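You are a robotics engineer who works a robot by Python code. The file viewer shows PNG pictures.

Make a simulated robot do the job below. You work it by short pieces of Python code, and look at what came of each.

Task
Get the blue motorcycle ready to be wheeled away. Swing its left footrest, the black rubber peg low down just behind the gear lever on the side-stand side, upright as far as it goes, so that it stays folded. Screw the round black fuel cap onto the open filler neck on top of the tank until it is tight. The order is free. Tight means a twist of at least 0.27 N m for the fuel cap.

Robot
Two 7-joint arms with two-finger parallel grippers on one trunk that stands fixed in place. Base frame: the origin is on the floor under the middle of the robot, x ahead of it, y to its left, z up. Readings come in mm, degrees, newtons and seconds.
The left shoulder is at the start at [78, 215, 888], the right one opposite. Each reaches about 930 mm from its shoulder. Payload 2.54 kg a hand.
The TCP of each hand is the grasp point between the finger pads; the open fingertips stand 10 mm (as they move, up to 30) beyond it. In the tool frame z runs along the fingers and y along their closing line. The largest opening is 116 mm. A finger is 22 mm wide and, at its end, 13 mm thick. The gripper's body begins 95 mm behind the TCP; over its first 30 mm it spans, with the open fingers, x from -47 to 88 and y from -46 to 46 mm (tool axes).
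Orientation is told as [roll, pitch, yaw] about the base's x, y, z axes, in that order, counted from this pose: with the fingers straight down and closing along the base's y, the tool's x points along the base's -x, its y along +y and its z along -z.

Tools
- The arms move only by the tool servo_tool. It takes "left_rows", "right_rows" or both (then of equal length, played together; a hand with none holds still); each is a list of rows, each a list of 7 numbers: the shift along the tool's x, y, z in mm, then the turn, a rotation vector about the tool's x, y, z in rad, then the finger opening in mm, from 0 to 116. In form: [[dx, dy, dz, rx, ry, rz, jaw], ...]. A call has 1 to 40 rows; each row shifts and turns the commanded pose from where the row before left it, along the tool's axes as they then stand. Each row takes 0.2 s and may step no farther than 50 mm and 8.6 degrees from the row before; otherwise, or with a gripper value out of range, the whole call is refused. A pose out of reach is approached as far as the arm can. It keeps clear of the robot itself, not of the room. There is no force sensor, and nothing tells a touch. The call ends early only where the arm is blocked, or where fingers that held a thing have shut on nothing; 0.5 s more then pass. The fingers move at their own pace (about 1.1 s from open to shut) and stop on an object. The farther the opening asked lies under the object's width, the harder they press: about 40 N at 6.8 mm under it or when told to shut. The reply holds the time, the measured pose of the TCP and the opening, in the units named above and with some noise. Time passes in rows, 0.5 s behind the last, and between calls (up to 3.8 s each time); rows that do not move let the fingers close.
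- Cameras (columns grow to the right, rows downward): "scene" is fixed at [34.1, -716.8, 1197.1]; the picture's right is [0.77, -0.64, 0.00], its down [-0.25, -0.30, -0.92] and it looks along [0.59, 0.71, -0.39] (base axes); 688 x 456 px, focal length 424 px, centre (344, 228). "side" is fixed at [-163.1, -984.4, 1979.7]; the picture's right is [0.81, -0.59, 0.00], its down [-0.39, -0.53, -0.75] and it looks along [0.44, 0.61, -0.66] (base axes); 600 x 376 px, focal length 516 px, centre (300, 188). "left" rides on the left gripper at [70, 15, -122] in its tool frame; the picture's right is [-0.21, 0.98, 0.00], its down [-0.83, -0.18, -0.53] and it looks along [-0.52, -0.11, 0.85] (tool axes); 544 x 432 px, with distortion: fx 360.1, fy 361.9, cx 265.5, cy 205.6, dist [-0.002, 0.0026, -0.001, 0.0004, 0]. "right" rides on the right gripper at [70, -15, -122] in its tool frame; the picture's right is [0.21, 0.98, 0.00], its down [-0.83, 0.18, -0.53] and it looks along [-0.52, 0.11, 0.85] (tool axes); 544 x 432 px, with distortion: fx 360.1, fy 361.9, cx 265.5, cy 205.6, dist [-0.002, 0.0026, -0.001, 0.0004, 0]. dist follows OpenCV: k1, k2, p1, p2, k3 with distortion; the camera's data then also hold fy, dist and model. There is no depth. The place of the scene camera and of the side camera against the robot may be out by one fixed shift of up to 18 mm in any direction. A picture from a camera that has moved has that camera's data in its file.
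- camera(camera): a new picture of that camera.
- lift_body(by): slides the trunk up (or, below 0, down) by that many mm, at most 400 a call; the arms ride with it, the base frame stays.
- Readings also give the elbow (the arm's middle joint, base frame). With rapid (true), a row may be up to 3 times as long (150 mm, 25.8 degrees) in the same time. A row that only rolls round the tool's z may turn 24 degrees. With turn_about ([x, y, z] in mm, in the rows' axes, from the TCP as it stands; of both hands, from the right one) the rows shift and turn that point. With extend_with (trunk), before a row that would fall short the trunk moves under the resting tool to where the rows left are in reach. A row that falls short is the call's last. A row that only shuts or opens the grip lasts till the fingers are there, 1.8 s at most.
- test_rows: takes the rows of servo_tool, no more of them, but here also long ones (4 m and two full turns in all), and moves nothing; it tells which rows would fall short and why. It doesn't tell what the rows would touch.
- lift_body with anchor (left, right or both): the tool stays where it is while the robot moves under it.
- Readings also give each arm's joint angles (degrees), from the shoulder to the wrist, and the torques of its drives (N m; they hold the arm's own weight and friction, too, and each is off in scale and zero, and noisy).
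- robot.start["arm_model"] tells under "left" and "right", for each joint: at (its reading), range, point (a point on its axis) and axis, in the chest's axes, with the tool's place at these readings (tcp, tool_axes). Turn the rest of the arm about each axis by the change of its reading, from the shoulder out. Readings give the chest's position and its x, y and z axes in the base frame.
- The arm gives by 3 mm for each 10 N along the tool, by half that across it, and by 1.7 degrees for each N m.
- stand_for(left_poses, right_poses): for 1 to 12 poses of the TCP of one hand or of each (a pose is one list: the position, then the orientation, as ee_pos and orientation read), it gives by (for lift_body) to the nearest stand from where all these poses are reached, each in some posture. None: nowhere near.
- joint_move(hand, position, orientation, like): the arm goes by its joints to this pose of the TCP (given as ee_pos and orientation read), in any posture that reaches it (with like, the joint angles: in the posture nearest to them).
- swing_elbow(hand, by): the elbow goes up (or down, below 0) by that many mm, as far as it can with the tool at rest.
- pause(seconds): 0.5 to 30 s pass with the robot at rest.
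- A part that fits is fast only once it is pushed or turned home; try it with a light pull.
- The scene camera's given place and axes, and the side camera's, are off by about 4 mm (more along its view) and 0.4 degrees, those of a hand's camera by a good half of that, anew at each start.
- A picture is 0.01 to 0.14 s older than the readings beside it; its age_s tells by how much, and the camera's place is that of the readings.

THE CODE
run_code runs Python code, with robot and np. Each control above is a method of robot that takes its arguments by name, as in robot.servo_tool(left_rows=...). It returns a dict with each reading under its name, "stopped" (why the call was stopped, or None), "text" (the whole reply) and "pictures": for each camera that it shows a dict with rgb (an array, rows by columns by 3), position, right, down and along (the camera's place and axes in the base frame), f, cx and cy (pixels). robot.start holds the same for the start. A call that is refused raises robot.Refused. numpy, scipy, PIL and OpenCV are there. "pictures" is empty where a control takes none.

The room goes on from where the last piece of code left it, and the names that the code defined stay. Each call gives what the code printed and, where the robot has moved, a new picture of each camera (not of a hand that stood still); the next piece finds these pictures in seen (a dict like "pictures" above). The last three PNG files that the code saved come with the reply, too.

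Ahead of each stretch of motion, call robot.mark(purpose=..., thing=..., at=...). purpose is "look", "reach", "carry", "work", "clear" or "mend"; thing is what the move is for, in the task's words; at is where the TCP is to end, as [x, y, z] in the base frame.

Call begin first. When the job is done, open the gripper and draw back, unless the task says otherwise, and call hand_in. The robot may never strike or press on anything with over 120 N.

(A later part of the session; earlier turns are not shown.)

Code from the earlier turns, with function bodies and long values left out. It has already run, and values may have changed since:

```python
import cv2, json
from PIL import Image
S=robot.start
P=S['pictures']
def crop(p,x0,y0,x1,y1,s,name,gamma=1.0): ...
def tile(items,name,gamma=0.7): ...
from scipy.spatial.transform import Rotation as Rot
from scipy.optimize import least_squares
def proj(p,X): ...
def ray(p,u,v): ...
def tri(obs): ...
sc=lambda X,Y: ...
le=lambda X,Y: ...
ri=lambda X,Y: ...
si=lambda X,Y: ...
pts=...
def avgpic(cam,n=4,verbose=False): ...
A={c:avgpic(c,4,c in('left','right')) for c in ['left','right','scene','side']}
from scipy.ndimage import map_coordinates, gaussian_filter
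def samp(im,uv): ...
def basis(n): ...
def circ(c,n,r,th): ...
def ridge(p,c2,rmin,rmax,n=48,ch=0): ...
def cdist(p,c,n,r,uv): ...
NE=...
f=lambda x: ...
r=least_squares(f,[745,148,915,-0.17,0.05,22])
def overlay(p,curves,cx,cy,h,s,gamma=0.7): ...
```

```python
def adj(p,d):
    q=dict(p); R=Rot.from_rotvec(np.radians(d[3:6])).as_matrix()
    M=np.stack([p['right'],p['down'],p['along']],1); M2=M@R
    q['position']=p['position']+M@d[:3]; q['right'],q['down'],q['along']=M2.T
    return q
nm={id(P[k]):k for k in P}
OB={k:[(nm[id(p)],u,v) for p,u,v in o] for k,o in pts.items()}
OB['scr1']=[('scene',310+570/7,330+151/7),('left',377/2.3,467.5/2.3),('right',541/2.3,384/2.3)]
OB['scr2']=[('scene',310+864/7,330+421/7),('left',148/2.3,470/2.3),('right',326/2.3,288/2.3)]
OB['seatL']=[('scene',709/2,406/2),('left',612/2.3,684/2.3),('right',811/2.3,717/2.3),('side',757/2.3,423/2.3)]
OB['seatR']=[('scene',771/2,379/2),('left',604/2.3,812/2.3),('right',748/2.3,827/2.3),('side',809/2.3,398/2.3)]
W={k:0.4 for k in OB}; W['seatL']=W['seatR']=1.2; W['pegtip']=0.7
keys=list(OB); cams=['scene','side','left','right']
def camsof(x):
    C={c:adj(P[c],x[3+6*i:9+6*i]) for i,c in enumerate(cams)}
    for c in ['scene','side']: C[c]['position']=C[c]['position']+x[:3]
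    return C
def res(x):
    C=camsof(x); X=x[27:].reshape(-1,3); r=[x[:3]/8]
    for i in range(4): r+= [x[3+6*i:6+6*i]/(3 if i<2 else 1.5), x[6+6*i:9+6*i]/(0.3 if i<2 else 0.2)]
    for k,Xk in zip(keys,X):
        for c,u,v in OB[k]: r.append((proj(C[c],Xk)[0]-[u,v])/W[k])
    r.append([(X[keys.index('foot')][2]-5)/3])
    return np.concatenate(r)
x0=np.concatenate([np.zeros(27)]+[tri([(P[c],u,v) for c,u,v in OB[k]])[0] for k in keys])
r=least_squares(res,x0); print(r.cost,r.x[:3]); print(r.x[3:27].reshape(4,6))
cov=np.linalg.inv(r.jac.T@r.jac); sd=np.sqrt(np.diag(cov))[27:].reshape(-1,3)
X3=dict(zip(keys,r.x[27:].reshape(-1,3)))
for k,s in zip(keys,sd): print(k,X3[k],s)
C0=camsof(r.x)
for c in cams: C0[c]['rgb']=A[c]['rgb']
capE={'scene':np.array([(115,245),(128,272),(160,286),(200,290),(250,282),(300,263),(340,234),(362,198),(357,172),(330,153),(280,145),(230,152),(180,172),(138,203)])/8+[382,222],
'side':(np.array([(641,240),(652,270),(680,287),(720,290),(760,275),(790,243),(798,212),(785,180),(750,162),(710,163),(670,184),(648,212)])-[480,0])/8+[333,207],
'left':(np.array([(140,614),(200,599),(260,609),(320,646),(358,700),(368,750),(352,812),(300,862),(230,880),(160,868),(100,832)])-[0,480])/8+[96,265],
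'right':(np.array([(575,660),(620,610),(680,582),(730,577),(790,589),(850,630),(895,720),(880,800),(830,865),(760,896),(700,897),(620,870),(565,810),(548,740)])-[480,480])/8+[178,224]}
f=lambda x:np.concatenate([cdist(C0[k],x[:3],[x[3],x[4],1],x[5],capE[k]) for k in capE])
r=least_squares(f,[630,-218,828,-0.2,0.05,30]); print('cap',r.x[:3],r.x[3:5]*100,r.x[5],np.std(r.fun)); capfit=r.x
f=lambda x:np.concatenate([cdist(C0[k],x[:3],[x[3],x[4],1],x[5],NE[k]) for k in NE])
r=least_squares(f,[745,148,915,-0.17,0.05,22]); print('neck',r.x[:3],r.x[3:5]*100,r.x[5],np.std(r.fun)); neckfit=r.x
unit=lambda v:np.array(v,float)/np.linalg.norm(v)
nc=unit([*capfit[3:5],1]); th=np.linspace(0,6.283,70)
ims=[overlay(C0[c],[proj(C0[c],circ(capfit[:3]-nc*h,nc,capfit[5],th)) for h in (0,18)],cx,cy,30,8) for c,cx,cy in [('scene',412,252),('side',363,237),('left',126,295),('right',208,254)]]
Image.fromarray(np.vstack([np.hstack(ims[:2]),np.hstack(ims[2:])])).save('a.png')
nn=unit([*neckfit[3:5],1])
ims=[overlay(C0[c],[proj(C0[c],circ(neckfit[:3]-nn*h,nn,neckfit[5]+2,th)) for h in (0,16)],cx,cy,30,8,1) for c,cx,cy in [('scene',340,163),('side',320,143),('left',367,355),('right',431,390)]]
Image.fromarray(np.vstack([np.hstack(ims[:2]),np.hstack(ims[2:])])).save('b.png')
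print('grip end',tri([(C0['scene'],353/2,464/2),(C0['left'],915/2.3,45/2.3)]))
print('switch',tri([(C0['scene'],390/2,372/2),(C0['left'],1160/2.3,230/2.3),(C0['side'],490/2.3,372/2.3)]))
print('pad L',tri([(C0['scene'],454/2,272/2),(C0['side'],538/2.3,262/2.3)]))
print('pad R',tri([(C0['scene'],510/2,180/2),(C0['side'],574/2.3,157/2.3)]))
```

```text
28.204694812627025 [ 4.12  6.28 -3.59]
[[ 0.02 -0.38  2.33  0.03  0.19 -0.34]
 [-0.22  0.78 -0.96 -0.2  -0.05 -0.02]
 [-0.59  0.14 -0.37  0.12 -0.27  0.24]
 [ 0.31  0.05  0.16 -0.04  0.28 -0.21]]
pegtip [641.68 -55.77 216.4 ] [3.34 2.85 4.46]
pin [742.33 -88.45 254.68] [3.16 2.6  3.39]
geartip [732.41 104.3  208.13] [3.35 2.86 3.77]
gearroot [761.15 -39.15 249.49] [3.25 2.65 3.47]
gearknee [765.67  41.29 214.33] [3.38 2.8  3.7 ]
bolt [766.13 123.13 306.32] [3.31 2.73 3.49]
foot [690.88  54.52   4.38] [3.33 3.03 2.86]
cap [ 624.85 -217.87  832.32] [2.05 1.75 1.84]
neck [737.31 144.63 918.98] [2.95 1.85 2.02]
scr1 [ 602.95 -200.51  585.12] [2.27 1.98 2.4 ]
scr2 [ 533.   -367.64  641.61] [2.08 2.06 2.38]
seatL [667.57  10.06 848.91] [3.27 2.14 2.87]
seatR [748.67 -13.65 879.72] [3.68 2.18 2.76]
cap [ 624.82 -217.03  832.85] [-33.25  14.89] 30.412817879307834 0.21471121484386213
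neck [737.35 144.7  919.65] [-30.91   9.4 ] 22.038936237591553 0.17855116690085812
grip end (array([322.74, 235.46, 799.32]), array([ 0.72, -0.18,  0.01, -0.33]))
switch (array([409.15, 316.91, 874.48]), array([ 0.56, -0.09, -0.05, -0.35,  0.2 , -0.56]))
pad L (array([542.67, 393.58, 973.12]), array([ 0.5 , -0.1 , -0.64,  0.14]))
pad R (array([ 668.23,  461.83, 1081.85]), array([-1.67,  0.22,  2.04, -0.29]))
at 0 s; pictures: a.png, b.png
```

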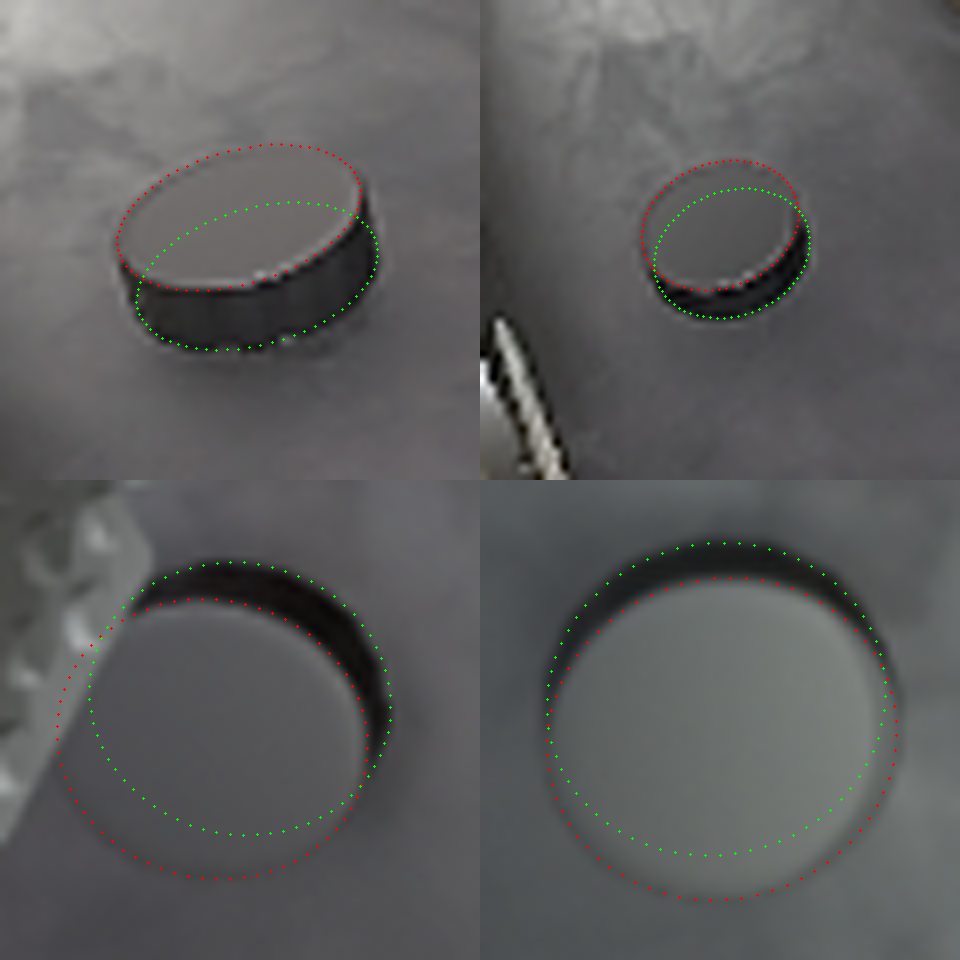

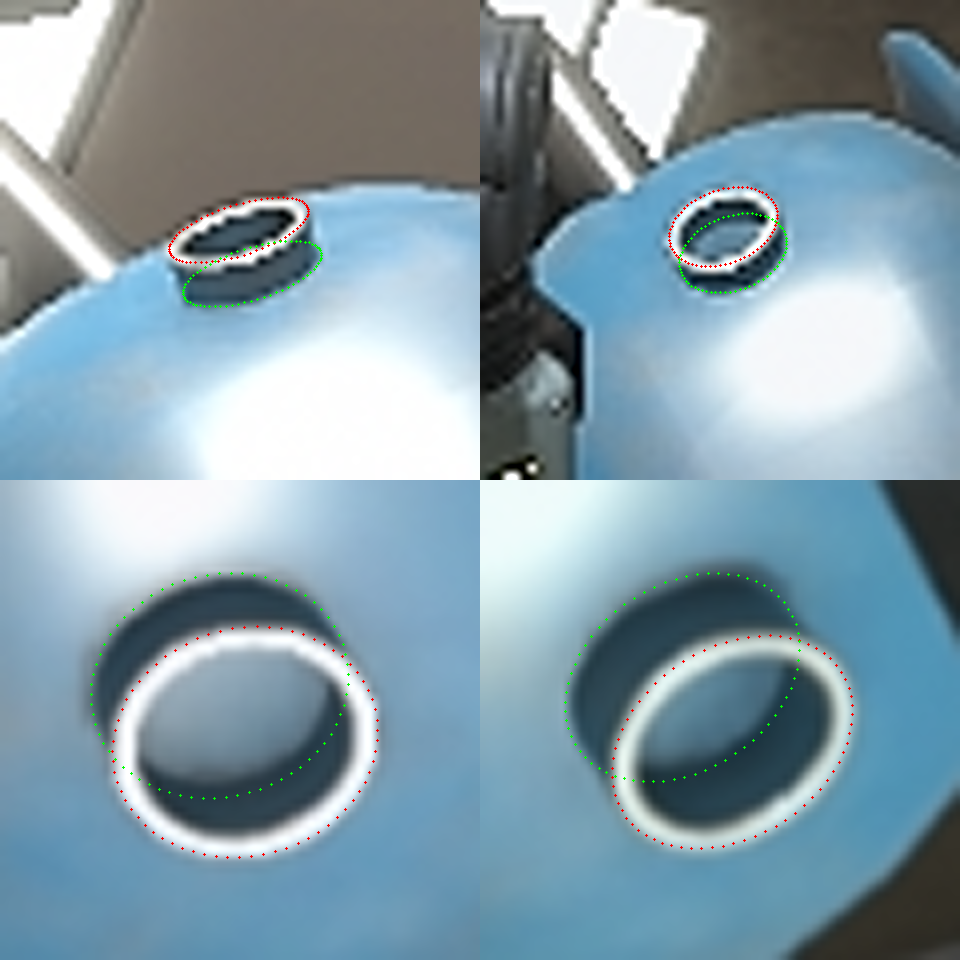

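```python
R0=np.diag([-1.,1,-1])
def o2R(o): return Rot.from_euler('xyz',o,degrees=True).as_matrix()@R0
def R2o(R): return Rot.from_matrix(R@R0.T).as_euler('xyz',degrees=True)
def pose(st,h): return np.array(st[h+'_ee_pos'],float),o2R(st[h+'_orientation'])
def mkrows(p,R,traj):
    rows=[]
    for q,Q,j in traj:
        rows.append([float(a) for a in [*(R.T@(q-p)),*Rot.from_matrix(R.T@Q).as_rotvec(),j]]); p,R=q,Q
    return rows
def toolpt(pic,p,R,u,v,y):
    o=R.T@(pic['position']-p); d=R.T@ray(pic,u,v); return o+d*(y-o[1])/d[1]
pl,Rl=pose(S,'left'); pr,Rr=pose(S,'right')
for u,v,y in [(275,432,-58),(324,524,-58),(940,293,58),(940,412,58)]: print('L',toolpt(A['left'],pl,Rl,u/2.3,v/2.3,y))
for u,v,y in [(262,298,-58),(262,414,-58),(932,438,58),(885,532,58)]: print('R',toolpt(A['right'],pr,Rr,u/2.3,v/2.3,y))
bu=nn.copy(); bf=unit(np.cross(bu,[0,0,1])); bf*=np.sign(bf[1]); ba=np.cross(bu,bf); print(ba,bf,bu)
B=np.stack([ba,bf,bu]); pin=X3['pin']
for k in X3: print(k,B@(X3[k]-pin))
ex={'swpivot':[('scene',310+660/7,330+465/7),('left',200+155/7,100+622/7),('right',230+175/7,100+505/7)],
'paneltip':[('scene',737/2,590/2),('left',490/2.3,489/2.3),('right',653/2.3,483/2.3),('side',295+365/9,235+108/9)],
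'shroud rear':[('scene',655/2,568/2),('left',708/2.3,490/2.3)],
'axle':[('left',157/2.3,380/2.3),('right',222/2.3,176/2.3)],
'screen':[('scene',160/2,232/2),('side',455/2.3,462/2.3)],
'caster':[('left',395/2.3,45/2.3),('right',925/2.3,38/2.3)]}
for k,o in ex.items():
    X,e=tri([(C0[c],u,v) for c,u,v in o]); print(k,X,B@(X-pin),e)
def pegR(psi):
    z=-(np.cos(np.radians(psi))*ba+np.sin(np.radians(psi))*bu); return np.stack([np.cross(bf,z),bf,z],1)
Rg=pegR(57); print(R2o(Rg))
g=pin+92*ba; pre=g-Rg[:,2]*120; print(g,pre)
def bez(ctrl,t):
    c=[np.array(a,float) for a in ctrl]
    while len(c)>1: c=[a*(1-t)+b*t for a,b in zip(c,c[1:])]
    return c[0]
def ease(t,k=0.6): return (1-k)*t+k*(3*t*t-2*t**3)
def slerp(Ra,Rb,t): return Ra@Rot.from_rotvec(Rot.from_matrix(Ra.T@Rb).as_rotvec()*t).as_matrix()
N=28
traj=[(bez([pr,[430,-190,850],pre-Rg[:,2]*150+[0,-30,40],pre],ease(t)),slerp(Rr,Rg,ease(t)),116-56*min(1,t*4)) for t in np.arange(1,N+1)/N]
rows=mkrows(pr,Rr,traj+[(g-Rg[:,2]*15,Rg,60)])
t=robot.test_rows(right_rows=rows); print(t)
```

```text
L [ 10.3  -58.     8.26]
L [-11.01 -58.     9.37]
L [10.86 58.    8.97]
L [-11.57  58.     9.36]
R [ 16.6  -58.    -0.28]
R [ -3.58 -58.    -0.6 ]
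R [10.58 58.   10.6 ]
R [-11.4   58.    10.98]
[-0.91  0.28 -0.31] [ 0.29  0.96 -0.  ] [-0.29  0.09  0.95]
pegtip [112.44   1.98  -3.9 ]
pin [0. 0. 0.]
geartip [ 76.71 181.52 -24.14]
gearroot [-1.89 52.65 -6.06]
gearknee [ 27.08 130.92 -33.66]
bolt [ 21.03 209.36  61.06]
foot [ 163.37  121.82 -210.26]
cap [-106.46 -158.    572.65]
neck [-135.13  221.54  654.45]
scr1 [  -5.72 -147.76  345.41]
scr2 [  -5.67 -328.01  404.79]
seatL [-87.35  72.5  596.25]
seatR [-177.22   73.41  599.6 ]
swpivot [ 734.79 -137.42  325.5 ] [-28.46 -49.05  65.23] [-0.11  0.25 -0.12  0.71  0.37 -0.31]
paneltip [627.11 -91.1  655.53] [-19.07 -36.05 415.09] [-1.76  3.93 -1.02  8.92  3.88 -3.26 -0.64  1.73]
shroud rear [673.44  99.49 603.18] [  7.61 159.77 368.69] [ 4.47 -3.5   0.27 -4.32]
axle [ 591.76 -591.12  250.66] [  -0.85 -524.73   -4.49] [ 0.15  0.49  0.06 -0.43]
screen [ 140.02  -88.8  1118.47] [ 282.7  -175.57  999.08] [  6.67  -3.06 -13.4    7.07]
caster [280.32 -31.3  700.14] [299.49 -79.74 564.89] [ 2.64  6.83  0.96 -6.71]
[  0.   -50.9  -16.91]
[658.57 -62.98 226.4 ] [569.47 -35.89 302.07]
{'stopped': None, 'text': 'right hand would fall short: row 15, 16, 17, 18, 19, 20, 21, 22, 23, 24, 25, 26, 27, 28, 29 (row 15: joint 1, 2 at its end (1 is at the shoulder); short by 24.0 mm and 1.0 degrees; another posture of the arm reaches the last pose; with extend_with the robot looks for a place from which the rows are in reach)', 'right hand would fall short': 'row 15, 16, 17, 18, 19, 20, 21, 22, 23, 24, 25, 26, 27, 28, 29 (row 15: joint 1, 2 at its end (1 is at the shoulder); short by 24.0 mm and 1.0 degrees; another posture of the arm reaches the last pose; with extend_with the robot looks for a place from which the rows are in reach)', 'pictures': {}}
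at 0 s; pictures: scene, side
```

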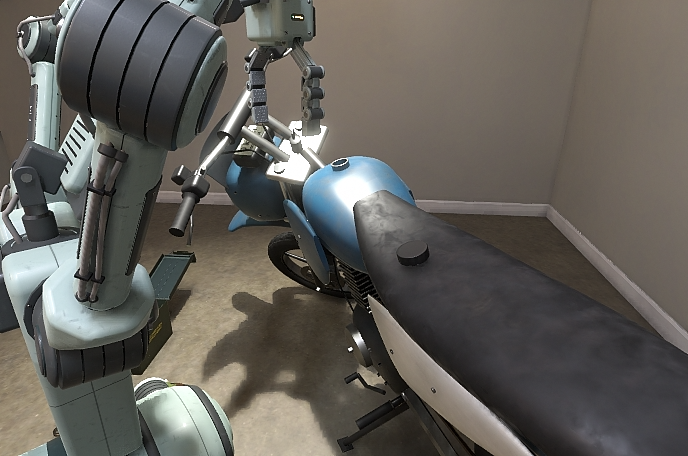

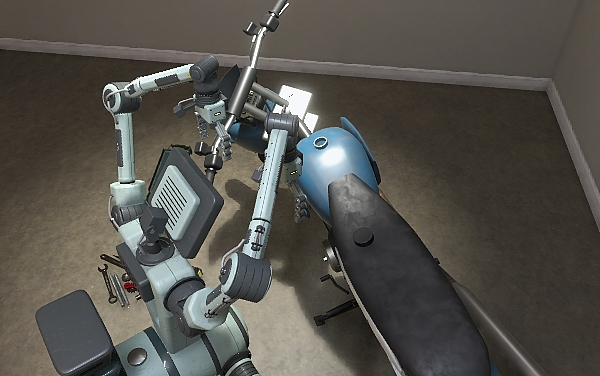

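```python
AM=S['arm_model']; CH=np.array(S['chest position'])
def rod(a,t):
    K=np.array([[0,-a[2],a[1]],[a[2],0,-a[0]],[-a[1],a[0],0]]); return np.eye(3)+np.sin(t)*K+(1-np.cos(t))*K@K
AMn={h:dict(at=np.array(m['at']),pt=np.array(m['point']),ax=np.array([unit(a) for a in m['axis']]),tcp=np.array(m['tcp']),R=np.array(m['tool_axes']).T,rg=np.array(m['range'])) for h,m in AM.items()}
def fk(h,q,ch=None):
    ch=CH if ch is None else ch
    m=AMn[h]; R=np.eye(3); t=np.zeros(3); J=[];Ax=[]
    for i in range(7):
        J.append(R@m['pt'][i]+t+ch); Ax.append(R@m['ax'][i])
        Ri=rod(m['ax'][i],np.radians(q[i]-m['at'][i])); t=t+R@(m['pt'][i]-Ri@m['pt'][i]); R=R@Ri
    return R@m['tcp']+t+ch,R@m['R'],np.array(J),np.array(Ax)
def ik(h,p,R,q0,w=0.01,ch=None):
    rg=AMn[h]['rg']
    def f(q):
        a,b,_,_=fk(h,q,ch); return np.concatenate([a-p,300*Rot.from_matrix(b.T@R).as_rotvec(),w*(q-q0)])
    r=least_squares(f,np.clip(q0,rg[:,0]+.01,rg[:,1]-.01),bounds=(rg[:,0],rg[:,1])); return r.x,np.linalg.norm(r.fun[:6])
qr=np.array(S['right_joint angles']); ql=np.array(S['left_joint angles'])
def clear(X):
    b=B@(X-pin); return max(b[0],b[2]-650) if (b[0]<0 or b[2]<650) else np.hypot(b[0],b[2]-650)
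def evalpath(h,q0,q1,verbose=False):
    p0=fk(h,q0)[0];p1=fk(h,q1)[0]; d=unit(p1-p0); dev=0;cl=1e9
    for t in np.linspace(0,1,16):
        p,R,J,_=fk(h,q0+(q1-q0)*t); e=p-p0; dv=np.linalg.norm(e-d*(e@d)); dev=max(dev,dv)
        c=min(clear(p+R@np.array(v)) for v in [(0,70,10),(0,-70,10),(100,0,-120),(-50,0,-100),(0,0,-235)]); cl=min(cl,c)
        if verbose: print(round(t,2),p,R[:,2],'elbow',J[3],'wrist',J[5],round(dv),round(c))
    return dev,cl
rng=np.random.default_rng(0)
for back in [15,140,260]:
    print(back); tgt=g-Rg[:,2]*back
    for i in range(12):
        q0=np.array([30,10,rng.uniform(-140,140),60,rng.uniform(-160,160),rng.uniform(-60,60),rng.uniform(-170,170)])
        q,e=ik('right',tgt,Rg,q0)
        if e<1: print(q,fk('right',q)[2][3],np.round(evalpath('right',qr,q)))
```

```text
15
[ 21.56 -14.36 -15.4   32.98 105.37  33.93 -89.17] [ 220.68 -123.21  580.8 ] [ 622. -155.]
[ 21.52 -23.    14.64  32.95  75.47  25.04 -89.27] [215.49 -83.09 593.35] [ 653. -123.]
[  52.33   -9.58 -147.     32.96 -151.72   47.13  -44.22] [ 340.02 -146.11  664.74] [542. -78.]
[ 20.94 -18.59  -0.85  32.96 -88.28 -29.58  89.6 ] [ 215.8  -103.3   585.23] [ 632. -211.]
[ 21.51 -23.    14.63  32.95  75.48  25.04 -89.28] [215.48 -83.09 593.34] [ 653. -123.]
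[ 27.43  -5.56 -51.24  32.97 135.26  43.3  -80.4 ] [ 249.49 -165.72  585.75] [ 593. -181.]
[ 23.16 -10.56 -29.2   32.97 117.34  37.87 -86.53] [ 229.29 -141.42  580.  ] [ 609. -166.]
[ 20.94 -18.34  -1.71  32.97 -87.41 -29.83  89.6 ] [ 215.93 -104.47  584.86] [ 631. -212.]
[ 40.31  -1.97 -97.73  32.96  -9.21 -49.58 116.5 ] [ 302.39 -183.28  619.88] [ 539. -220.]
140
[ 24.36  10.76 -73.17  74.82 154.2   72.49 -83.3 ] [ 227.22 -261.66  573.72] [ 479. -177.]
[  -4.96  -23.    -10.56   74.82  112.28   37.75 -121.09] [ 70.49 -75.04 566.53] [ 528. -121.]
[ -3.32 -17.   -18.28  74.81 -62.67 -43.54  63.01] [  78.32 -106.84  554.36] [ 491. -186.]
[  46.74   10.64 -107.48   74.81   -2.02  -77.99  119.4 ] [ 327.56 -260.96  645.32] [ 475. -228.]
[ -2.06 -13.75 -22.58  74.81 -59.83 -46.66  65.43] [  84.9  -124.49  549.2 ] [ 492. -186.]
[ 10.2    3.07 -49.77  74.82 138.48  63.31 -98.09] [ 153.37 -218.63  545.3 ] [ 488. -155.]
[   8.53    1.58  -46.71   74.82  136.41   61.75 -100.  ] [ 144.13 -210.22  543.43] [ 489. -151.]
[ -4.96 -23.   -10.55  74.81 -67.72 -37.75  58.9 ] [ 70.49 -75.05 566.53] [ 491. -183.]
[  68.84   -6.42 -147.     74.81   28.28  -71.33  148.32] [ 395.69 -165.15  747.07] [ 405. -199.]
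[  68.84   -6.42 -147.     74.81   28.28  -71.33  148.32] [ 395.69 -165.15  747.08] [ 405. -199.]
260
[ 33.36  14.8  -92.35  97.14 164.    96.34 -74.74] [ 266.82 -285.17  600.46] [ 416. -140.]
[-22.08 -23.   -24.23  97.13 -67.6  -47.17  53.05] [-24.39 -70.85 585.31] [ 422. -152.]
[ 37.15  14.51 -96.65  97.13 -12.33 -97.25 108.95] [ 284.37 -283.56  612.36] [ 468. -206.]
[-22.08 -23.   -24.23  97.13 -67.6  -47.17  53.05] [-24.39 -70.85 585.31] [ 422. -152.]
[-22.08 -23.   -24.23  97.13 -67.6  -47.17  53.05] [-24.39 -70.85 585.31] [ 422. -152.]
[  63.02    4.17 -126.69   97.13 -164.     96.32  -42.58] [ 385.27 -224.57  718.31] [453. -37.]
[-13.06  -8.37 -37.41  97.13 -58.13 -62.77  62.76] [  16.26 -152.18  548.57] [ 439. -184.]
[-22.08 -23.   -24.23  97.13 -67.6  -47.17  53.05] [-24.39 -70.85 585.31] [ 422. -152.]
[ -22.08  -23.    -24.24   97.14  112.39   47.18 -126.95] [-24.39 -70.84 585.31] [437. -78.]
[ -22.08  -23.    -24.24   97.14  112.39   47.18 -126.95] [-24.39 -70.84 585.31] [437. -78.]
at 0 s; pictures: none, as the robot has not moved
```

```python
from scipy.optimize import minimize
HP=[np.array(v,float) for v in [(0,70,10),(0,-70,10),(110,0,-120),(-50,0,-100),(0,0,-235)]]
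def pathres(x,h='right',q0=qr):
    q1=x[:7];q2=x[7:]; r=[]
    Ps=[];Rs=[]
    for qa,qb in [(q0,q1),(q1,q2)]:
        for t in np.linspace(0,1,7)[(0 if qa is q0 else 1):]:
            p,R,J,_=fk(h,qa+(qb-qa)*t); Ps.append(p);Rs.append(R)
            W_=[p+R@v for v in HP]
            r.append(max(0,100-min(clear(w) for w in W_))*3)
            r.append(max(0,270-min(w[0]+max(0,-w[1]-220)*0.7 for w in W_))*3)
    r+=list((np.diff(Ps,axis=0)).ravel()*0.5)
    for a,b in zip(Rs,Rs[1:]): r+=list(Rot.from_matrix(a.T@b).as_rotvec()*150)
    r+=list((q1-q0)*0.2)+list((q2-q1)*0.2)
    r+=list((Ps[-1]-pre)*10)+list(Rot.from_matrix(Rs[-1].T@Rg).as_rotvec()*3000)
    r.append(max(0,q1[1]-55)*10)
    return np.array(r)
rg=AMn['right']['rg']; lo=np.tile(rg[:,0]+6,2); hi=np.tile(rg[:,1]-6,2)
sols=[]
for q1,q2 in [([20,55,-50,110,-30,100,-130],[60,0,-135,68,-155,70,-50]),([20,55,-50,110,60,80,-130],[24,10,-70,68,150,70,-83]),([0,55,-20,120,30,80,-130],[10,3,-50,68,138,63,-98]),([20,55,-50,110,-30,20,-30],[30,10,-80,68,-20,-70,100]),([-20,55,0,110,60,80,-130],[0,-10,-25,68,120,45,-110])]:
    r=least_squares(pathres,np.clip(q1+q2,lo+.1,hi-.1),bounds=(lo,hi),max_nfev=60); sols.append(r)
    print(round(r.cost),r.x[:7],r.x[7:],np.round(evalpath('right',qr,r.x[:7])),np.round(evalpath('right',r.x[:7],r.x[7:])))
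b=min(sols,key=lambda r:r.cost)
evalpath('right',qr,b.x[:7],True);evalpath('right',b.x[:7],b.x[7:],True)
```

```text
48524 [ 36.61  57.29 -25.65 136.53 -60.52 103.12 -82.59] [  64.56   -2.52 -140.62   70.37 -156.96   70.29  -37.75] [189.  53.] [128.  84.]
75013 [ -55.23   55.98    7.47  137.32   34.93   54.99 -102.76] [ 28.93  10.48 -79.09  69.96 157.99  70.78 -78.31] [23. 13.] [182.  78.]
74974 [ -56.4    55.71    8.51  137.35   33.22   53.96 -110.38] [ 28.91  10.47 -79.03  69.95 157.98  70.76 -78.37] [25. 12.] [182.  79.]
72873 [-14.31  55.59 -30.33 137.54  27.09  54.05 -93.13] [ 14.44   4.37 -53.75  70.39 -38.24 -62.48  85.85] [102.  29.] [66. 95.]
60048 [ -28.72   -1.48   39.85  117.54   25.21   83.36 -100.93] [  -0.35  -16.61  -17.13   70.21  116.7    42.07 -114.74] [48. 50.] [215.  94.]
0.0 [ 356.62 -197.87 1102.66] [-0. -0. -1.] elbow [ 130.85 -399.2  1181.61] wrist [ 356.72 -197.72 1337.66] 0 249
0.07 [ 357.   -241.48 1086.01] [-0.    0.04 -1.  ] elbow [ 115.23 -429.74 1162.65] wrist [ 357.16 -249.73 1320.86] 45 230
0.13 [ 355.21 -280.06 1063.52] [-0.01  0.08 -1.  ] elbow [ 101.5  -457.94 1139.73] wrist [ 357.12 -297.89 1297.84] 87 208
0.2 [ 352.06 -312.28 1035.8 ] [-0.02  0.12 -0.99] elbow [  90.16 -483.46 1113.24] wrist [ 357.22 -340.72 1269.01] 122 185
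0.27 [ 348.27 -337.04 1003.79] [-0.04  0.17 -0.98] elbow [  81.67 -505.96 1083.67] wrist [ 357.98 -376.9  1235.18] 151 161
0.33 [ 344.36 -353.6   968.73] [-0.07  0.22 -0.97] elbow [  76.4  -525.17 1051.61] wrist [ 359.79 -405.28 1197.46] 172 131
0.4 [ 340.64 -361.53  932.02] [-0.09  0.27 -0.96] elbow [  74.62 -540.84 1017.67] wrist [ 362.85 -425.02 1157.19] 185 105
0.47 [ 337.17 -360.82  895.14] [-0.13  0.32 -0.94] elbow [  76.51 -552.75  982.53] wrist [ 367.1  -435.58 1115.91] 189 90
0.53 [ 333.76 -351.82  859.52] [-0.16  0.36 -0.92] elbow [  82.16 -560.76  946.92] wrist [ 372.24 -436.84 1075.19] 186 75
0.6 [ 330.   -335.22  826.45] [-0.2   0.4  -0.89] elbow [  91.51 -564.76  911.53] wrist [ 377.71 -429.05 1036.56] 174 53
0.67 [ 325.32 -312.07  796.97] [-0.24  0.43 -0.87] elbow [ 104.42 -564.68  877.1 ] wrist [ 382.74 -412.84 1001.36] 156 57
0.73 [ 319.05 -283.67  771.85] [-0.29  0.45 -0.85] elbow [ 120.63 -560.53  844.29] wrist [ 386.41 -389.24  970.71] 132 75
0.8 [ 310.5  -251.5   751.49] [-0.33  0.46 -0.82] elbow [ 139.8  -552.36  813.73] wrist [ 387.73 -359.57  945.35] 103 94
0.87 [ 299.05 -217.2   735.95] [-0.37  0.46 -0.81] elbow [ 161.48 -540.28  786.01] wrist [ 385.75 -325.43  925.68] 71 89
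0.93 [ 284.24 -182.47  724.95] [-0.41  0.45 -0.79] elbow [ 185.15 -524.43  761.6 ] wrist [ 379.63 -288.59  911.66] 36 97
1.0 [ 265.79 -148.95  717.88] [-0.44  0.43 -0.79] elbow [ 210.22 -505.02  740.92] wrist [ 368.78 -250.89  902.89] 0 114
0.0 [ 265.79 -148.95  717.88] [-0.44  0.43 -0.79] elbow [ 210.22 -505.02  740.92] wrist [ 368.78 -250.89  902.89] 0 114
0.07 [ 291.03 -126.15  690.84] [-0.44  0.45 -0.78] elbow [ 227.31 -489.26  727.59] wrist [ 394.51 -231.17  873.84] 15 91
0.13 [ 311.92 -102.82  658.47] [-0.44  0.44 -0.78] elbow [ 244.26 -472.05  716.11] wrist [ 415.45 -206.15  842.4 ] 29 84
0.2 [328.05 -79.96 621.56] [-0.44  0.41 -0.8 ] elbow [ 260.88 -453.52  706.52] wrist [ 430.86 -176.94  809.31] 43 89
0.27 [339.58 -58.88 581.11] [-0.43  0.37 -0.83] elbow [ 277.   -433.86  698.83] wrist [ 440.3  -144.96  775.19] 59 99
0.33 [347.34 -40.96 538.31] [-0.41  0.3  -0.86] elbow [ 292.45 -413.23  693.04] wrist [ 443.77 -111.88  740.54] 76 116
0.4 [352.76 -27.47 494.51] [-0.38  0.22 -0.9 ] elbow [ 307.1  -391.79  689.1 ] wrist [441.68 -79.42 705.74] 92 137
0.47 [357.78 -19.25 451.15] [-0.33  0.13 -0.94] elbow [ 320.82 -369.71  686.98] wrist [434.89 -49.25 671.11] 108 163
0.53 [364.56 -16.53 409.81] [-0.26  0.03 -0.97] elbow [ 333.49 -347.16  686.58] wrist [424.64 -22.84 636.91] 120 190
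0.6 [375.25 -18.83 372.12] [-0.16 -0.07 -0.98] elbow [ 345.03 -324.29  687.83] wrist [412.49  -1.34 603.49] 127 217
0.67 [391.65 -24.91 339.72] [-0.04 -0.17 -0.99] elbow [ 355.35 -301.23  690.63] wrist [400.22  14.52 571.23] 128 238
0.73 [414.94 -32.88 314.2 ] [ 0.11 -0.24 -0.96] elbow [ 364.4  -278.11  694.86] wrist [389.65  24.47 540.69] 120 236
0.8 [445.43 -40.38 296.95] [ 0.27 -0.29 -0.92] elbow [ 372.14 -255.04  700.43] wrist [382.57  28.79 512.56] 104 227
0.87 [482.48 -44.9  289.02] [ 0.43 -0.31 -0.85] elbow [ 378.53 -232.12  707.2 ] wrist [380.47  28.22 487.69] 78 213
0.93 [524.51 -44.04 291.02] [ 0.6  -0.29 -0.75] elbow [ 383.55 -209.42  715.07] wrist [384.49  23.94 467.08] 43 187
1.0 [569.15 -35.84 302.98] [ 0.74 -0.23 -0.63] elbow [ 387.16 -187.03  723.92] wrist [395.26  17.5  451.78] 0 152
at 0 s; pictures: none, as the robot has not moved
```

```python
def jtraj(h,qs,ns,jaw=60):
    T=[]
    for qa,qb,n in zip(qs,qs[1:],ns):
        for t in np.arange(1,n+1)/n:
            p,R,_,_=fk(h,qa+(qb-qa)*t); T.append((p,R,jaw))
    return T
for s in sols:
    T=jtraj('right',[qr,s.x[:7],s.x[7:]],[18,18])
    print(robot.test_rows(right_rows=mkrows(pr,Rr,T))['text'])
```

```text
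right hand would fall short: row 23, 24, 25, 26, 27, 28, 29, 30, 31, 32, 33, 34, 35, 36 (row 23: joint 1, 2 at its end (1 is at the shoulder); short by 7.0 mm and 1.0 degrees; another posture of the arm reaches the last pose; with extend_with the robot looks for a place from which the rows are in reach)
right hand would fall short: row 29, 30, 31, 32, 33, 34, 35, 36 (row 29: the arm would meet the robot's body; short by 35.0 mm and 6.0 degrees; another posture of the arm reaches the last pose; with extend_with the robot looks for a place from which the rows are in reach)
right hand would fall short: row 29, 30, 31, 32, 33, 34, 35, 36 (row 29: the arm would meet the robot's body; short by 36.0 mm and 6.0 degrees; another posture of the arm reaches the last pose; with extend_with the robot looks for a place from which the rows are in reach)
right hand would fall short: row 17, 18, 19, 20, 21, 22, 23, 24, 25, 26, 27, 28, 29, 30, 31, 32, 33, 34, 35, 36 (row 17: joint 1, 2, 6 at its end (1 is at the shoulder); short by 8.0 mm and 6.0 degrees; another posture of the arm reaches the last pose; with extend_with the robot looks for a place from which the rows are in reach)
right hand would fall short: row 31 (row 31: the arm would meet the robot's body; short by 46.0 mm and 6.0 degrees; another posture of the arm reaches the last pose; with extend_with the robot looks for a place from which the rows are in reach)
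at 0 s; pictures: scene, side
```

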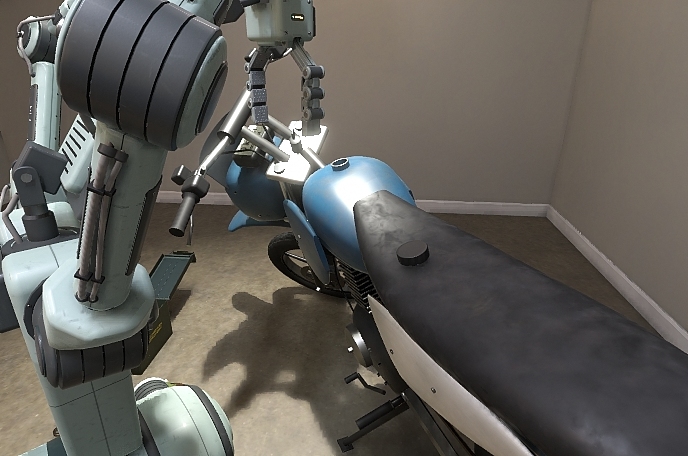

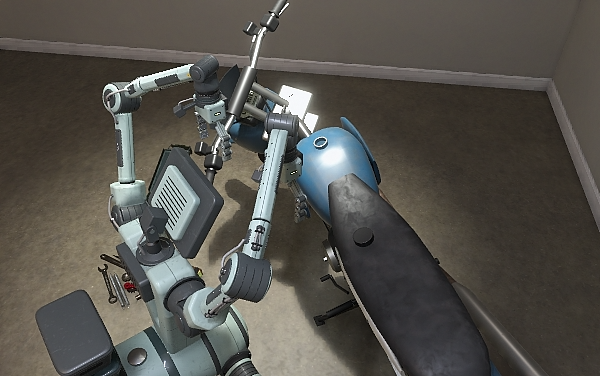

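```python
def sim(h,q,traj,sub=4,ch=None):
    q=q.copy(); out=[]; rg=AMn[h]['rg']
    for pt,Rt,_ in traj:
        for k in range(sub+3):
            p,R,J,Ax=fk(h,q,ch); fr=1/max(1,sub-k)
            e=np.concatenate([(pt-p)/1000,Rot.from_matrix(Rt@R.T).as_rotvec()])*fr
            Jm=np.vstack([np.cross(Ax,(p-J)/1000).T,Ax.T])
            free=np.ones(7,bool)
            for it in range(3):
                Jf=Jm*free; dq=np.degrees(Jf.T@np.linalg.solve(Jf@Jf.T+1e-6*np.eye(6),e))
                bad=((q+dq>rg[:,1])&(dq>0))|((q+dq<rg[:,0])&(dq<0))
                if not bad.any(): break
                free&=~bad
            q=np.clip(q+dq,rg[:,0],rg[:,1])
        out.append(q.copy())
    return np.array(out)
def show(h,q0,T,step=2,ch=None):
    Q=sim(h,q0,T,ch=ch)
    for i in list(range(step-1,len(T),step)):
        p,R,J,_=fk(h,Q[i],ch); print(i+1,np.round(T[i][0]),R[:,2],'q',np.round(Q[i]),'el',np.round(J[3]),'wr',np.round(J[5]),'err',round(np.linalg.norm(p-T[i][0])),'cl',round(min(clear(p+R@v) for v in HP)))
show('right',qr,jtraj('right',[qr,sols[4].x[:7],sols[4].x[7:]],[18,18]),3)
show('right',qr,jtraj('right',[qr,sols[1].x[:7],sols[1].x[7:]],[18,18]),3)
def sm(t): t=np.clip(t,0,1); return 3*t*t-2*t**3
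def arcparam(ctrl,N,k=0.5):
    ts=np.linspace(0,1,300); X=np.array([bez(ctrl,t) for t in ts]); s=np.r_[0,np.cumsum(np.linalg.norm(np.diff(X,axis=0),axis=1))]; s/=s[-1]
    us=ease(np.arange(1,N+1)/N,k); return us,[bez(ctrl,np.interp(u,s,ts)) for u in us]
cands={}
for c1 in [(340,-300,850),(340,-380,850),(380,-380,850)]:
  for c2 in [(340,-260,520),(380,-200,520)]:
    for u0 in [0.2,0.45]:
        us,X=arcparam([pr,c1,c2,pre],28)
        T=[(x,slerp(Rr,Rg,sm((u-u0)/(1-u0))),116-56*min(1,u*4)) for u,x in zip(us,X)]
        cands[(c1,c2,u0)]=T
        print(c1,c2,u0,round(min(clear(p+R@v) for p,R,_ in T for v in HP)),robot.test_rows(right_rows=mkrows(pr,Rr,T+[(g-Rg[:,2]*15,Rg,60)]))['text'][:170])
```

```text
3 [ 351. -260. 1060.] [-0.14  0.5  -0.85] q [  -9.  122.   47.   92.  -19.  109. -132.] el [ 123. -503. 1083.] wr [ 384. -377. 1261.] err 0 cl 187
6 [ 335. -307. 1018.] [-0.22  0.86 -0.45] q [  -8.   97.   41.   97.  -10.  104. -126.] el [ 102. -561.  943.] wr [ 386. -510. 1124.] err 0 cl 165
9 [ 312. -349.  978.] [-0.21  0.97  0.09] q [ -11.   70.   43.  102.   -4.   99. -115.] el [  72. -548.  779.] wr [ 360. -578.  958.] err 0 cl 88
12 [ 281. -392.  935.] [-0.13  0.79  0.6 ] q [ -21.   47.   44.  107.    6.   94. -112.] el [  11. -480.  668.] wr [ 312. -578.  795.] err 0 cl 91
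15 [ 241. -432.  880.] [-0.05  0.37  0.93] q [ -28.   26.   40.  112.   19.   90. -111.] el [ -54. -382.  609.] wr [ 253. -520.  662.] err 0 cl 127
18 [ 188. -456.  809.] [-0.04 -0.15  0.99] q [ -35.    7.   33.  118.   32.   89. -111.] el [-107. -269.  595.] wr [ 197. -422.  576.] err 0 cl 173
21 [ 240. -509.  714.] [-0.01 -0.58  0.81] q [ -27.    2.   25.  110.   46.   81. -108.] el [ -65. -236.  569.] wr [ 244. -372.  523.] err 0 cl 144
24 [ 316. -511.  596.] [ 0.11 -0.87  0.48] q [ -20.   -4.   18.  102.   59.   72. -107.] el [ -24. -198.  553.] wr [ 290. -307.  483.] err 0 cl 117
27 [ 402. -454.  481.] [ 0.3  -0.95  0.1 ] q [ -14.  -10.   12.   94.   70.   62. -107.] el [  12. -158.  548.] wr [ 332. -231.  457.] err 0 cl 98
30 [ 483. -343.  387.] [ 0.5  -0.83 -0.24] q [  -9.  -17.    8.   86.   80.   51. -109.] el [  43. -117.  553.] wr [ 365. -148.  445.] err 0 cl 95
33 [ 542. -196.  328.] [ 0.66 -0.56 -0.49] q [  -5.  -23.    3.   78.   92.   40. -114.] el [ 68. -81. 564.] wr [386. -63. 444.] err 0 cl 112
36 [569. -36. 302.] [ 0.74 -0.23 -0.63] q [  -2.  -23.   -9.   70.  111.   36. -119.] el [ 88. -77. 566.] wr [394.  17. 450.] err 0 cl 152
3 [ 372. -215. 1012.] [-0.26  0.38 -0.89] q [ -16.  131.   46.   95.  -19.  105. -131.] el [ 157. -471. 1114.] wr [ 434. -304. 1221.] err 0 cl 157
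6 [ 366. -212.  941.] [-0.42  0.72 -0.56] q [ -23.  116.   38.  104.   -8.   95. -125.] el [ 158. -525. 1032.] wr [ 464. -381. 1071.] err 0 cl 94
9 [ 354. -203.  894.] [-0.38  0.92 -0.1 ] q [ -30.  101.   29.  112.    3.   85. -120.] el [ 133. -557.  946.] wr [ 443. -419.  917.] err 0 cl 38
12 [ 348. -200.  864.] [-0.13  0.93  0.34] q [ -37.   85.   21.  120.   13.   75. -114.] el [  81. -565.  860.] wr [ 379. -419.  784.] err 0 cl 77
15 [ 348. -206.  835.] [0.25 0.76 0.6 ] q [ -47.   71.   15.  129.   24.   65. -109.] el [  12. -548.  800.] wr [ 290. -384.  693.] err 0 cl 97
18 [ 345. -217.  800.] [0.62 0.47 0.63] q [ -56.   60.    7.  137.   38.   57. -107.] el [ -55. -519.  774.] wr [ 200. -329.  652.] err 0 cl 131
21 [ 408. -296.  719.] [0.81 0.08 0.58] q [-41.  48.  -6. 126.  55.  57. -98.] el [ -63. -472.  696.] wr [ 217. -315.  584.] err 0 cl 88
24 [ 456. -324.  605.] [ 0.91 -0.23  0.35] q [-30.  33. -14. 115.  70.  53. -92.] el [ -53. -404.  623.] wr [ 243. -269.  521.] err 0 cl 78
27 [ 497. -286.  486.] [ 0.93 -0.37  0.04] q [-21.  19. -19. 104.  84.  47. -91.] el [ -24. -324.  571.] wr [ 278. -200.  476.] err 0 cl 87
30 [ 528. -199.  390.] [ 0.9  -0.34 -0.26] q [-14.   6. -22.  92.  99.  42. -96.] el [  13. -244.  545.] wr [ 316. -119.  451.] err 0 cl 113
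33 [ 549. -103.  329.] [ 0.83 -0.26 -0.49] q [  -7.   -5.  -23.   81.  113.   41. -105.] el [  56. -178.  540.] wr [353. -43. 444.] err 0 cl 142
36 [568. -36. 301.] [ 0.75 -0.23 -0.63] q [   1.  -13.  -23.   70.  120.   45. -111.] el [ 103. -130.  549.] wr [393.  18. 449.] err 0 cl 153
(340, -300, 850) (340, -260, 520) 0.2 83 right hand would fall short: row 13, 14, 15, 16, 17, 18, 19, 20, 21, 22, 23, 24, 25, 26, 27, 28, 29 (row 13: joint 4 at its end (1 is at the shoulder); short by 11.0 mm a
(340, -300, 850) (340, -260, 520) 0.45 73 right hand would fall short: row 18, 19, 20, 21, 22, 23, 24, 25, 26, 27, 28, 29 (row 18: joint 1, 2 at its end (1 is at the shoulder); short by 4.0 mm and 0.0 degrees; an
(340, -300, 850) (380, -200, 520) 0.2 78 right hand would fall short: row 18, 19, 20, 21, 22, 23, 24, 25, 26, 27, 28, 29 (row 18: joint 1, 2 at its end (1 is at the shoulder); short by 36.0 mm and 4.0 degrees; a
(340, -300, 850) (380, -200, 520) 0.45 68 right hand would fall short: row 18, 19, 20, 21, 22, 23, 24, 25, 26, 27, 28, 29 (row 18: joint 1, 2 at its end (1 is at the shoulder); short by 8.0 mm and 1.0 degrees; an
(340, -380, 850) (340, -260, 520) 0.2 73 right hand would fall short: row 14, 15, 16, 17, 18, 19, 20, 21, 22, 23, 24, 25, 26, 27, 28, 29 (row 14: joint 4 at its end (1 is at the shoulder); short by 41.0 mm and 4
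(340, -380, 850) (340, -260, 520) 0.45 63 right hand would fall short: row 19, 20, 21, 22, 23, 24, 25, 26, 27, 28, 29 (row 19: joint 1, 2 at its end (1 is at the shoulder); short by 35.0 mm and 5.0 degrees; anoth
(340, -380, 850) (380, -200, 520) 0.2 69 right hand would fall short: row 15, 16, 18, 19, 20, 21, 22, 23, 24, 25, 26, 27, 28, 29 (row 15: joint 4 at its end (1 is at the shoulder); short by 29.0 mm and 4.0 degre
(340, -380, 850) (380, -200, 520) 0.45 59 right hand would fall short: row 19, 20, 21, 22, 23, 24, 25, 26, 27, 28, 29 (row 19: joint 1, 2 at its end (1 is at the shoulder); short by 37.0 mm and 6.0 degrees; anoth
(380, -380, 850) (340, -260, 520) 0.2 57 right hand would fall short: row 15, 16, 18, 19, 20, 21, 22, 23, 24, 25, 26, 27, 28, 29 (row 15: joint 4 at its end (1 is at the shoulder); short by 30.0 mm and 3.0 degre
(380, -380, 850) (340, -260, 520) 0.45 47 right hand would fall short: row 19, 20, 21, 22, 23, 24, 25, 26, 27, 28, 29 (row 19: joint 1, 2 at its end (1 is at the shoulder); short by 34.0 mm and 5.0 degrees; anoth
(380, -380, 850) (380, -200, 520) 0.2 54 right hand would fall short: row 18, 19, 20, 21, 22, 23, 24, 25, 26, 27, 28, 29 (row 18: joint 1, 2 at its end (1 is at the shoulder); short by 23.0 mm and 2.0 degrees; a
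(380, -380, 850) (380, -200, 520) 0.45 43 right hand would fall short: row 19, 20, 21, 22, 23, 24, 25, 26, 27, 28, 29 (row 19: joint 1, 2 at its end (1 is at the shoulder); short by 36.0 mm and 5.0 degrees; anoth
at 0 s; pictures: scene, side
```

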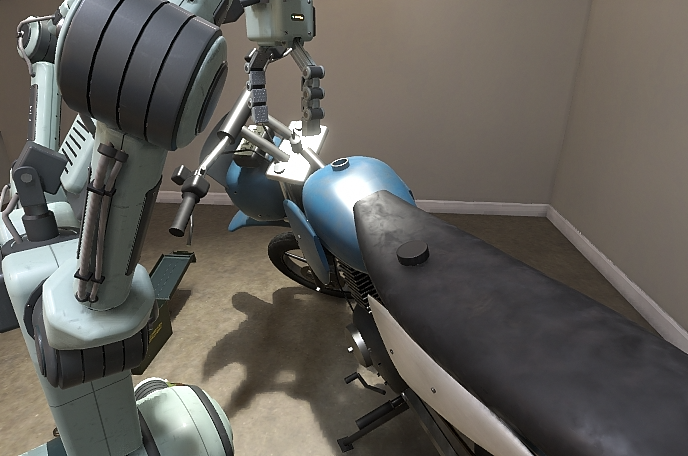

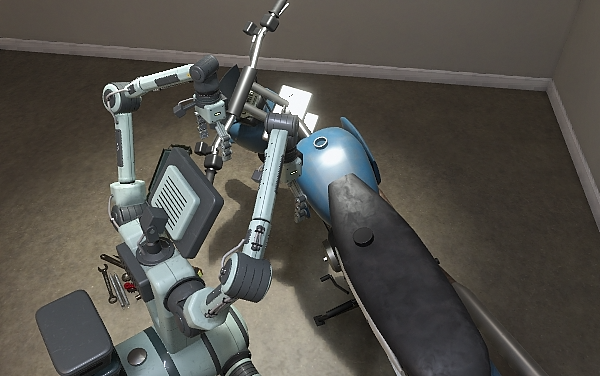

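```python
w0=pr-Rr[:,2]*235; w1=pre-Rg[:,2]*235
def mkdown(yy,xx,roll,N=34):
    us,Wp=arcparam([w0,(xx,yy,1180),(xx-20,yy,560),w1],N,0.4)
    T=[]
    for u,w in zip(us,Wp):
        bump=np.sin(np.pi*min(1,u/0.85))**1.3 if u<0.85 else 0
        R=Rot.from_euler('x',roll*bump,degrees=True).as_matrix()@slerp(Rr,Rg,sm((u-0.4)/0.6))
        T.append((w+R[:,2]*235,R,116-55*min(1,u*4)))
    return T
for yy in (-560,-640):
  for xx in (320,350):
    for roll in (35,50,65):
        T=mkdown(yy,xx,roll); Q=sim('right',qr,T)
        print(yy,xx,roll,round(min(clear(p+R@v) for p,R,_ in T for v in HP)),np.round(Q[-1]),round(Q[:,3].max()),robot.test_rows(right_rows=mkrows(pr,Rr,T+[(g-Rg[:,2]*15,Rg,60)]))['text'][:170])
```

```text
-560 320 35 68 [  64.   -3. -141.   70. -157.   70.  -38.] 128 right hand would fall short: row 25, 26, 27, 28, 29, 30, 31, 32, 33, 34, 35 (row 25: joint 5 at its end (1 is at the shoulder); short by 22.0 mm and 5.0 degrees; another 
-560 320 50 77 [   1.   53.  -37.  113. -163.   54. -114.] 128 right hand would fall short: row 25, 26, 27, 28, 29, 30, 31, 32, 33, 34, 35 (row 25: joint 5 at its end (1 is at the shoulder); short by 16.0 mm and 4.0 degrees; another 
-560 320 65 83 [   8.   59.  -43.  116. -163.   56. -106.] 128 right hand would fall short: row 25, 26, 27, 28, 29, 30, 31, 32, 33, 34, 35 (row 25: joint 5 at its end (1 is at the shoulder); short by 10.0 mm and 3.0 degrees; another 
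-560 350 35 48 [ -53.  142.   17.  135. -159.   61.  -41.] 144 right hand would fall short: row 25, 26, 27, 28, 29, 30, 31, 32, 33, 34, 35 (row 25: joint 5 at its end (1 is at the shoulder); short by 15.0 mm and 4.0 degrees; another 
-560 350 50 56 [  65.   -3. -142.   70. -156.   70.  -36.] 125 right hand would fall short: row 25, 26, 27, 28, 29, 30, 31, 32, 33, 34, 35 (row 25: joint 5 at its end (1 is at the shoulder); short by 11.0 mm and 3.0 degrees; another 
-560 350 65 63 [  64.   -2. -140.   70. -158.   71.  -38.] 125 right hand would fall short: row 25, 26, 27, 28, 29, 30, 31, 32, 33, 34, 35 (row 25: joint 5 at its end (1 is at the shoulder); short by 7.0 mm and 2.0 degrees; another p
-640 320 35 53 [  91.   60. -131.  124. -164.   65.  -67.] 127 right hand would fall short: row 25, 26, 27, 28, 29, 30, 31, 32, 33, 34, 35 (row 25: joint 5 at its end (1 is at the shoulder); short by 15.0 mm and 3.0 degrees; another 
-640 320 50 59 [  65.   -3. -141.   70. -157.   70.  -37.] 120 right hand would fall short: row 25, 26, 27, 28, 29, 30, 31, 32, 33, 34, 35 (row 25: joint 5 at its end (1 is at the shoulder); short by 9.0 mm and 2.0 degrees; another p
-640 320 65 68 [  -9.   58.  -25.  125. -164.   60. -110.] 125 right hand would fall short: row 25, 26, 27, 28, 29, 30, 31, 32, 33, 34, 35 (row 25: joint 5 at its end (1 is at the shoulder); short by 4.0 mm and 1.0 degrees; another p
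-640 350 35 34 [  -6.   55.  -22.  117. -163.   54. -119.] 120 right hand would fall short: row 25, 26, 27, 28, 29, 30, 31, 32, 33, 34, 35 (row 25: joint 5 at its end (1 is at the shoulder); short by 12.0 mm and 3.0 degrees; another 
-640 350 50 38 [  64.   -3. -141.   70. -157.   70.  -38.] 117 right hand would fall short: row 25, 26, 27, 28, 29, 30, 31, 32, 33, 34, 35 (row 25: joint 5 at its end (1 is at the shoulder); short by 8.0 mm and 2.0 degrees; another p
-640 350 65 47 [  -8.   54.  -27.  124. -164.   61. -108.] 129 right hand would fall short: row 26, 27, 28, 29, 30, 31, 32, 33, 34, 35 (row 26: joint 5 at its end (1 is at the shoulder); short by 22.0 mm and 8.0 degrees; another post
at 0 s; pictures: scene, side
```

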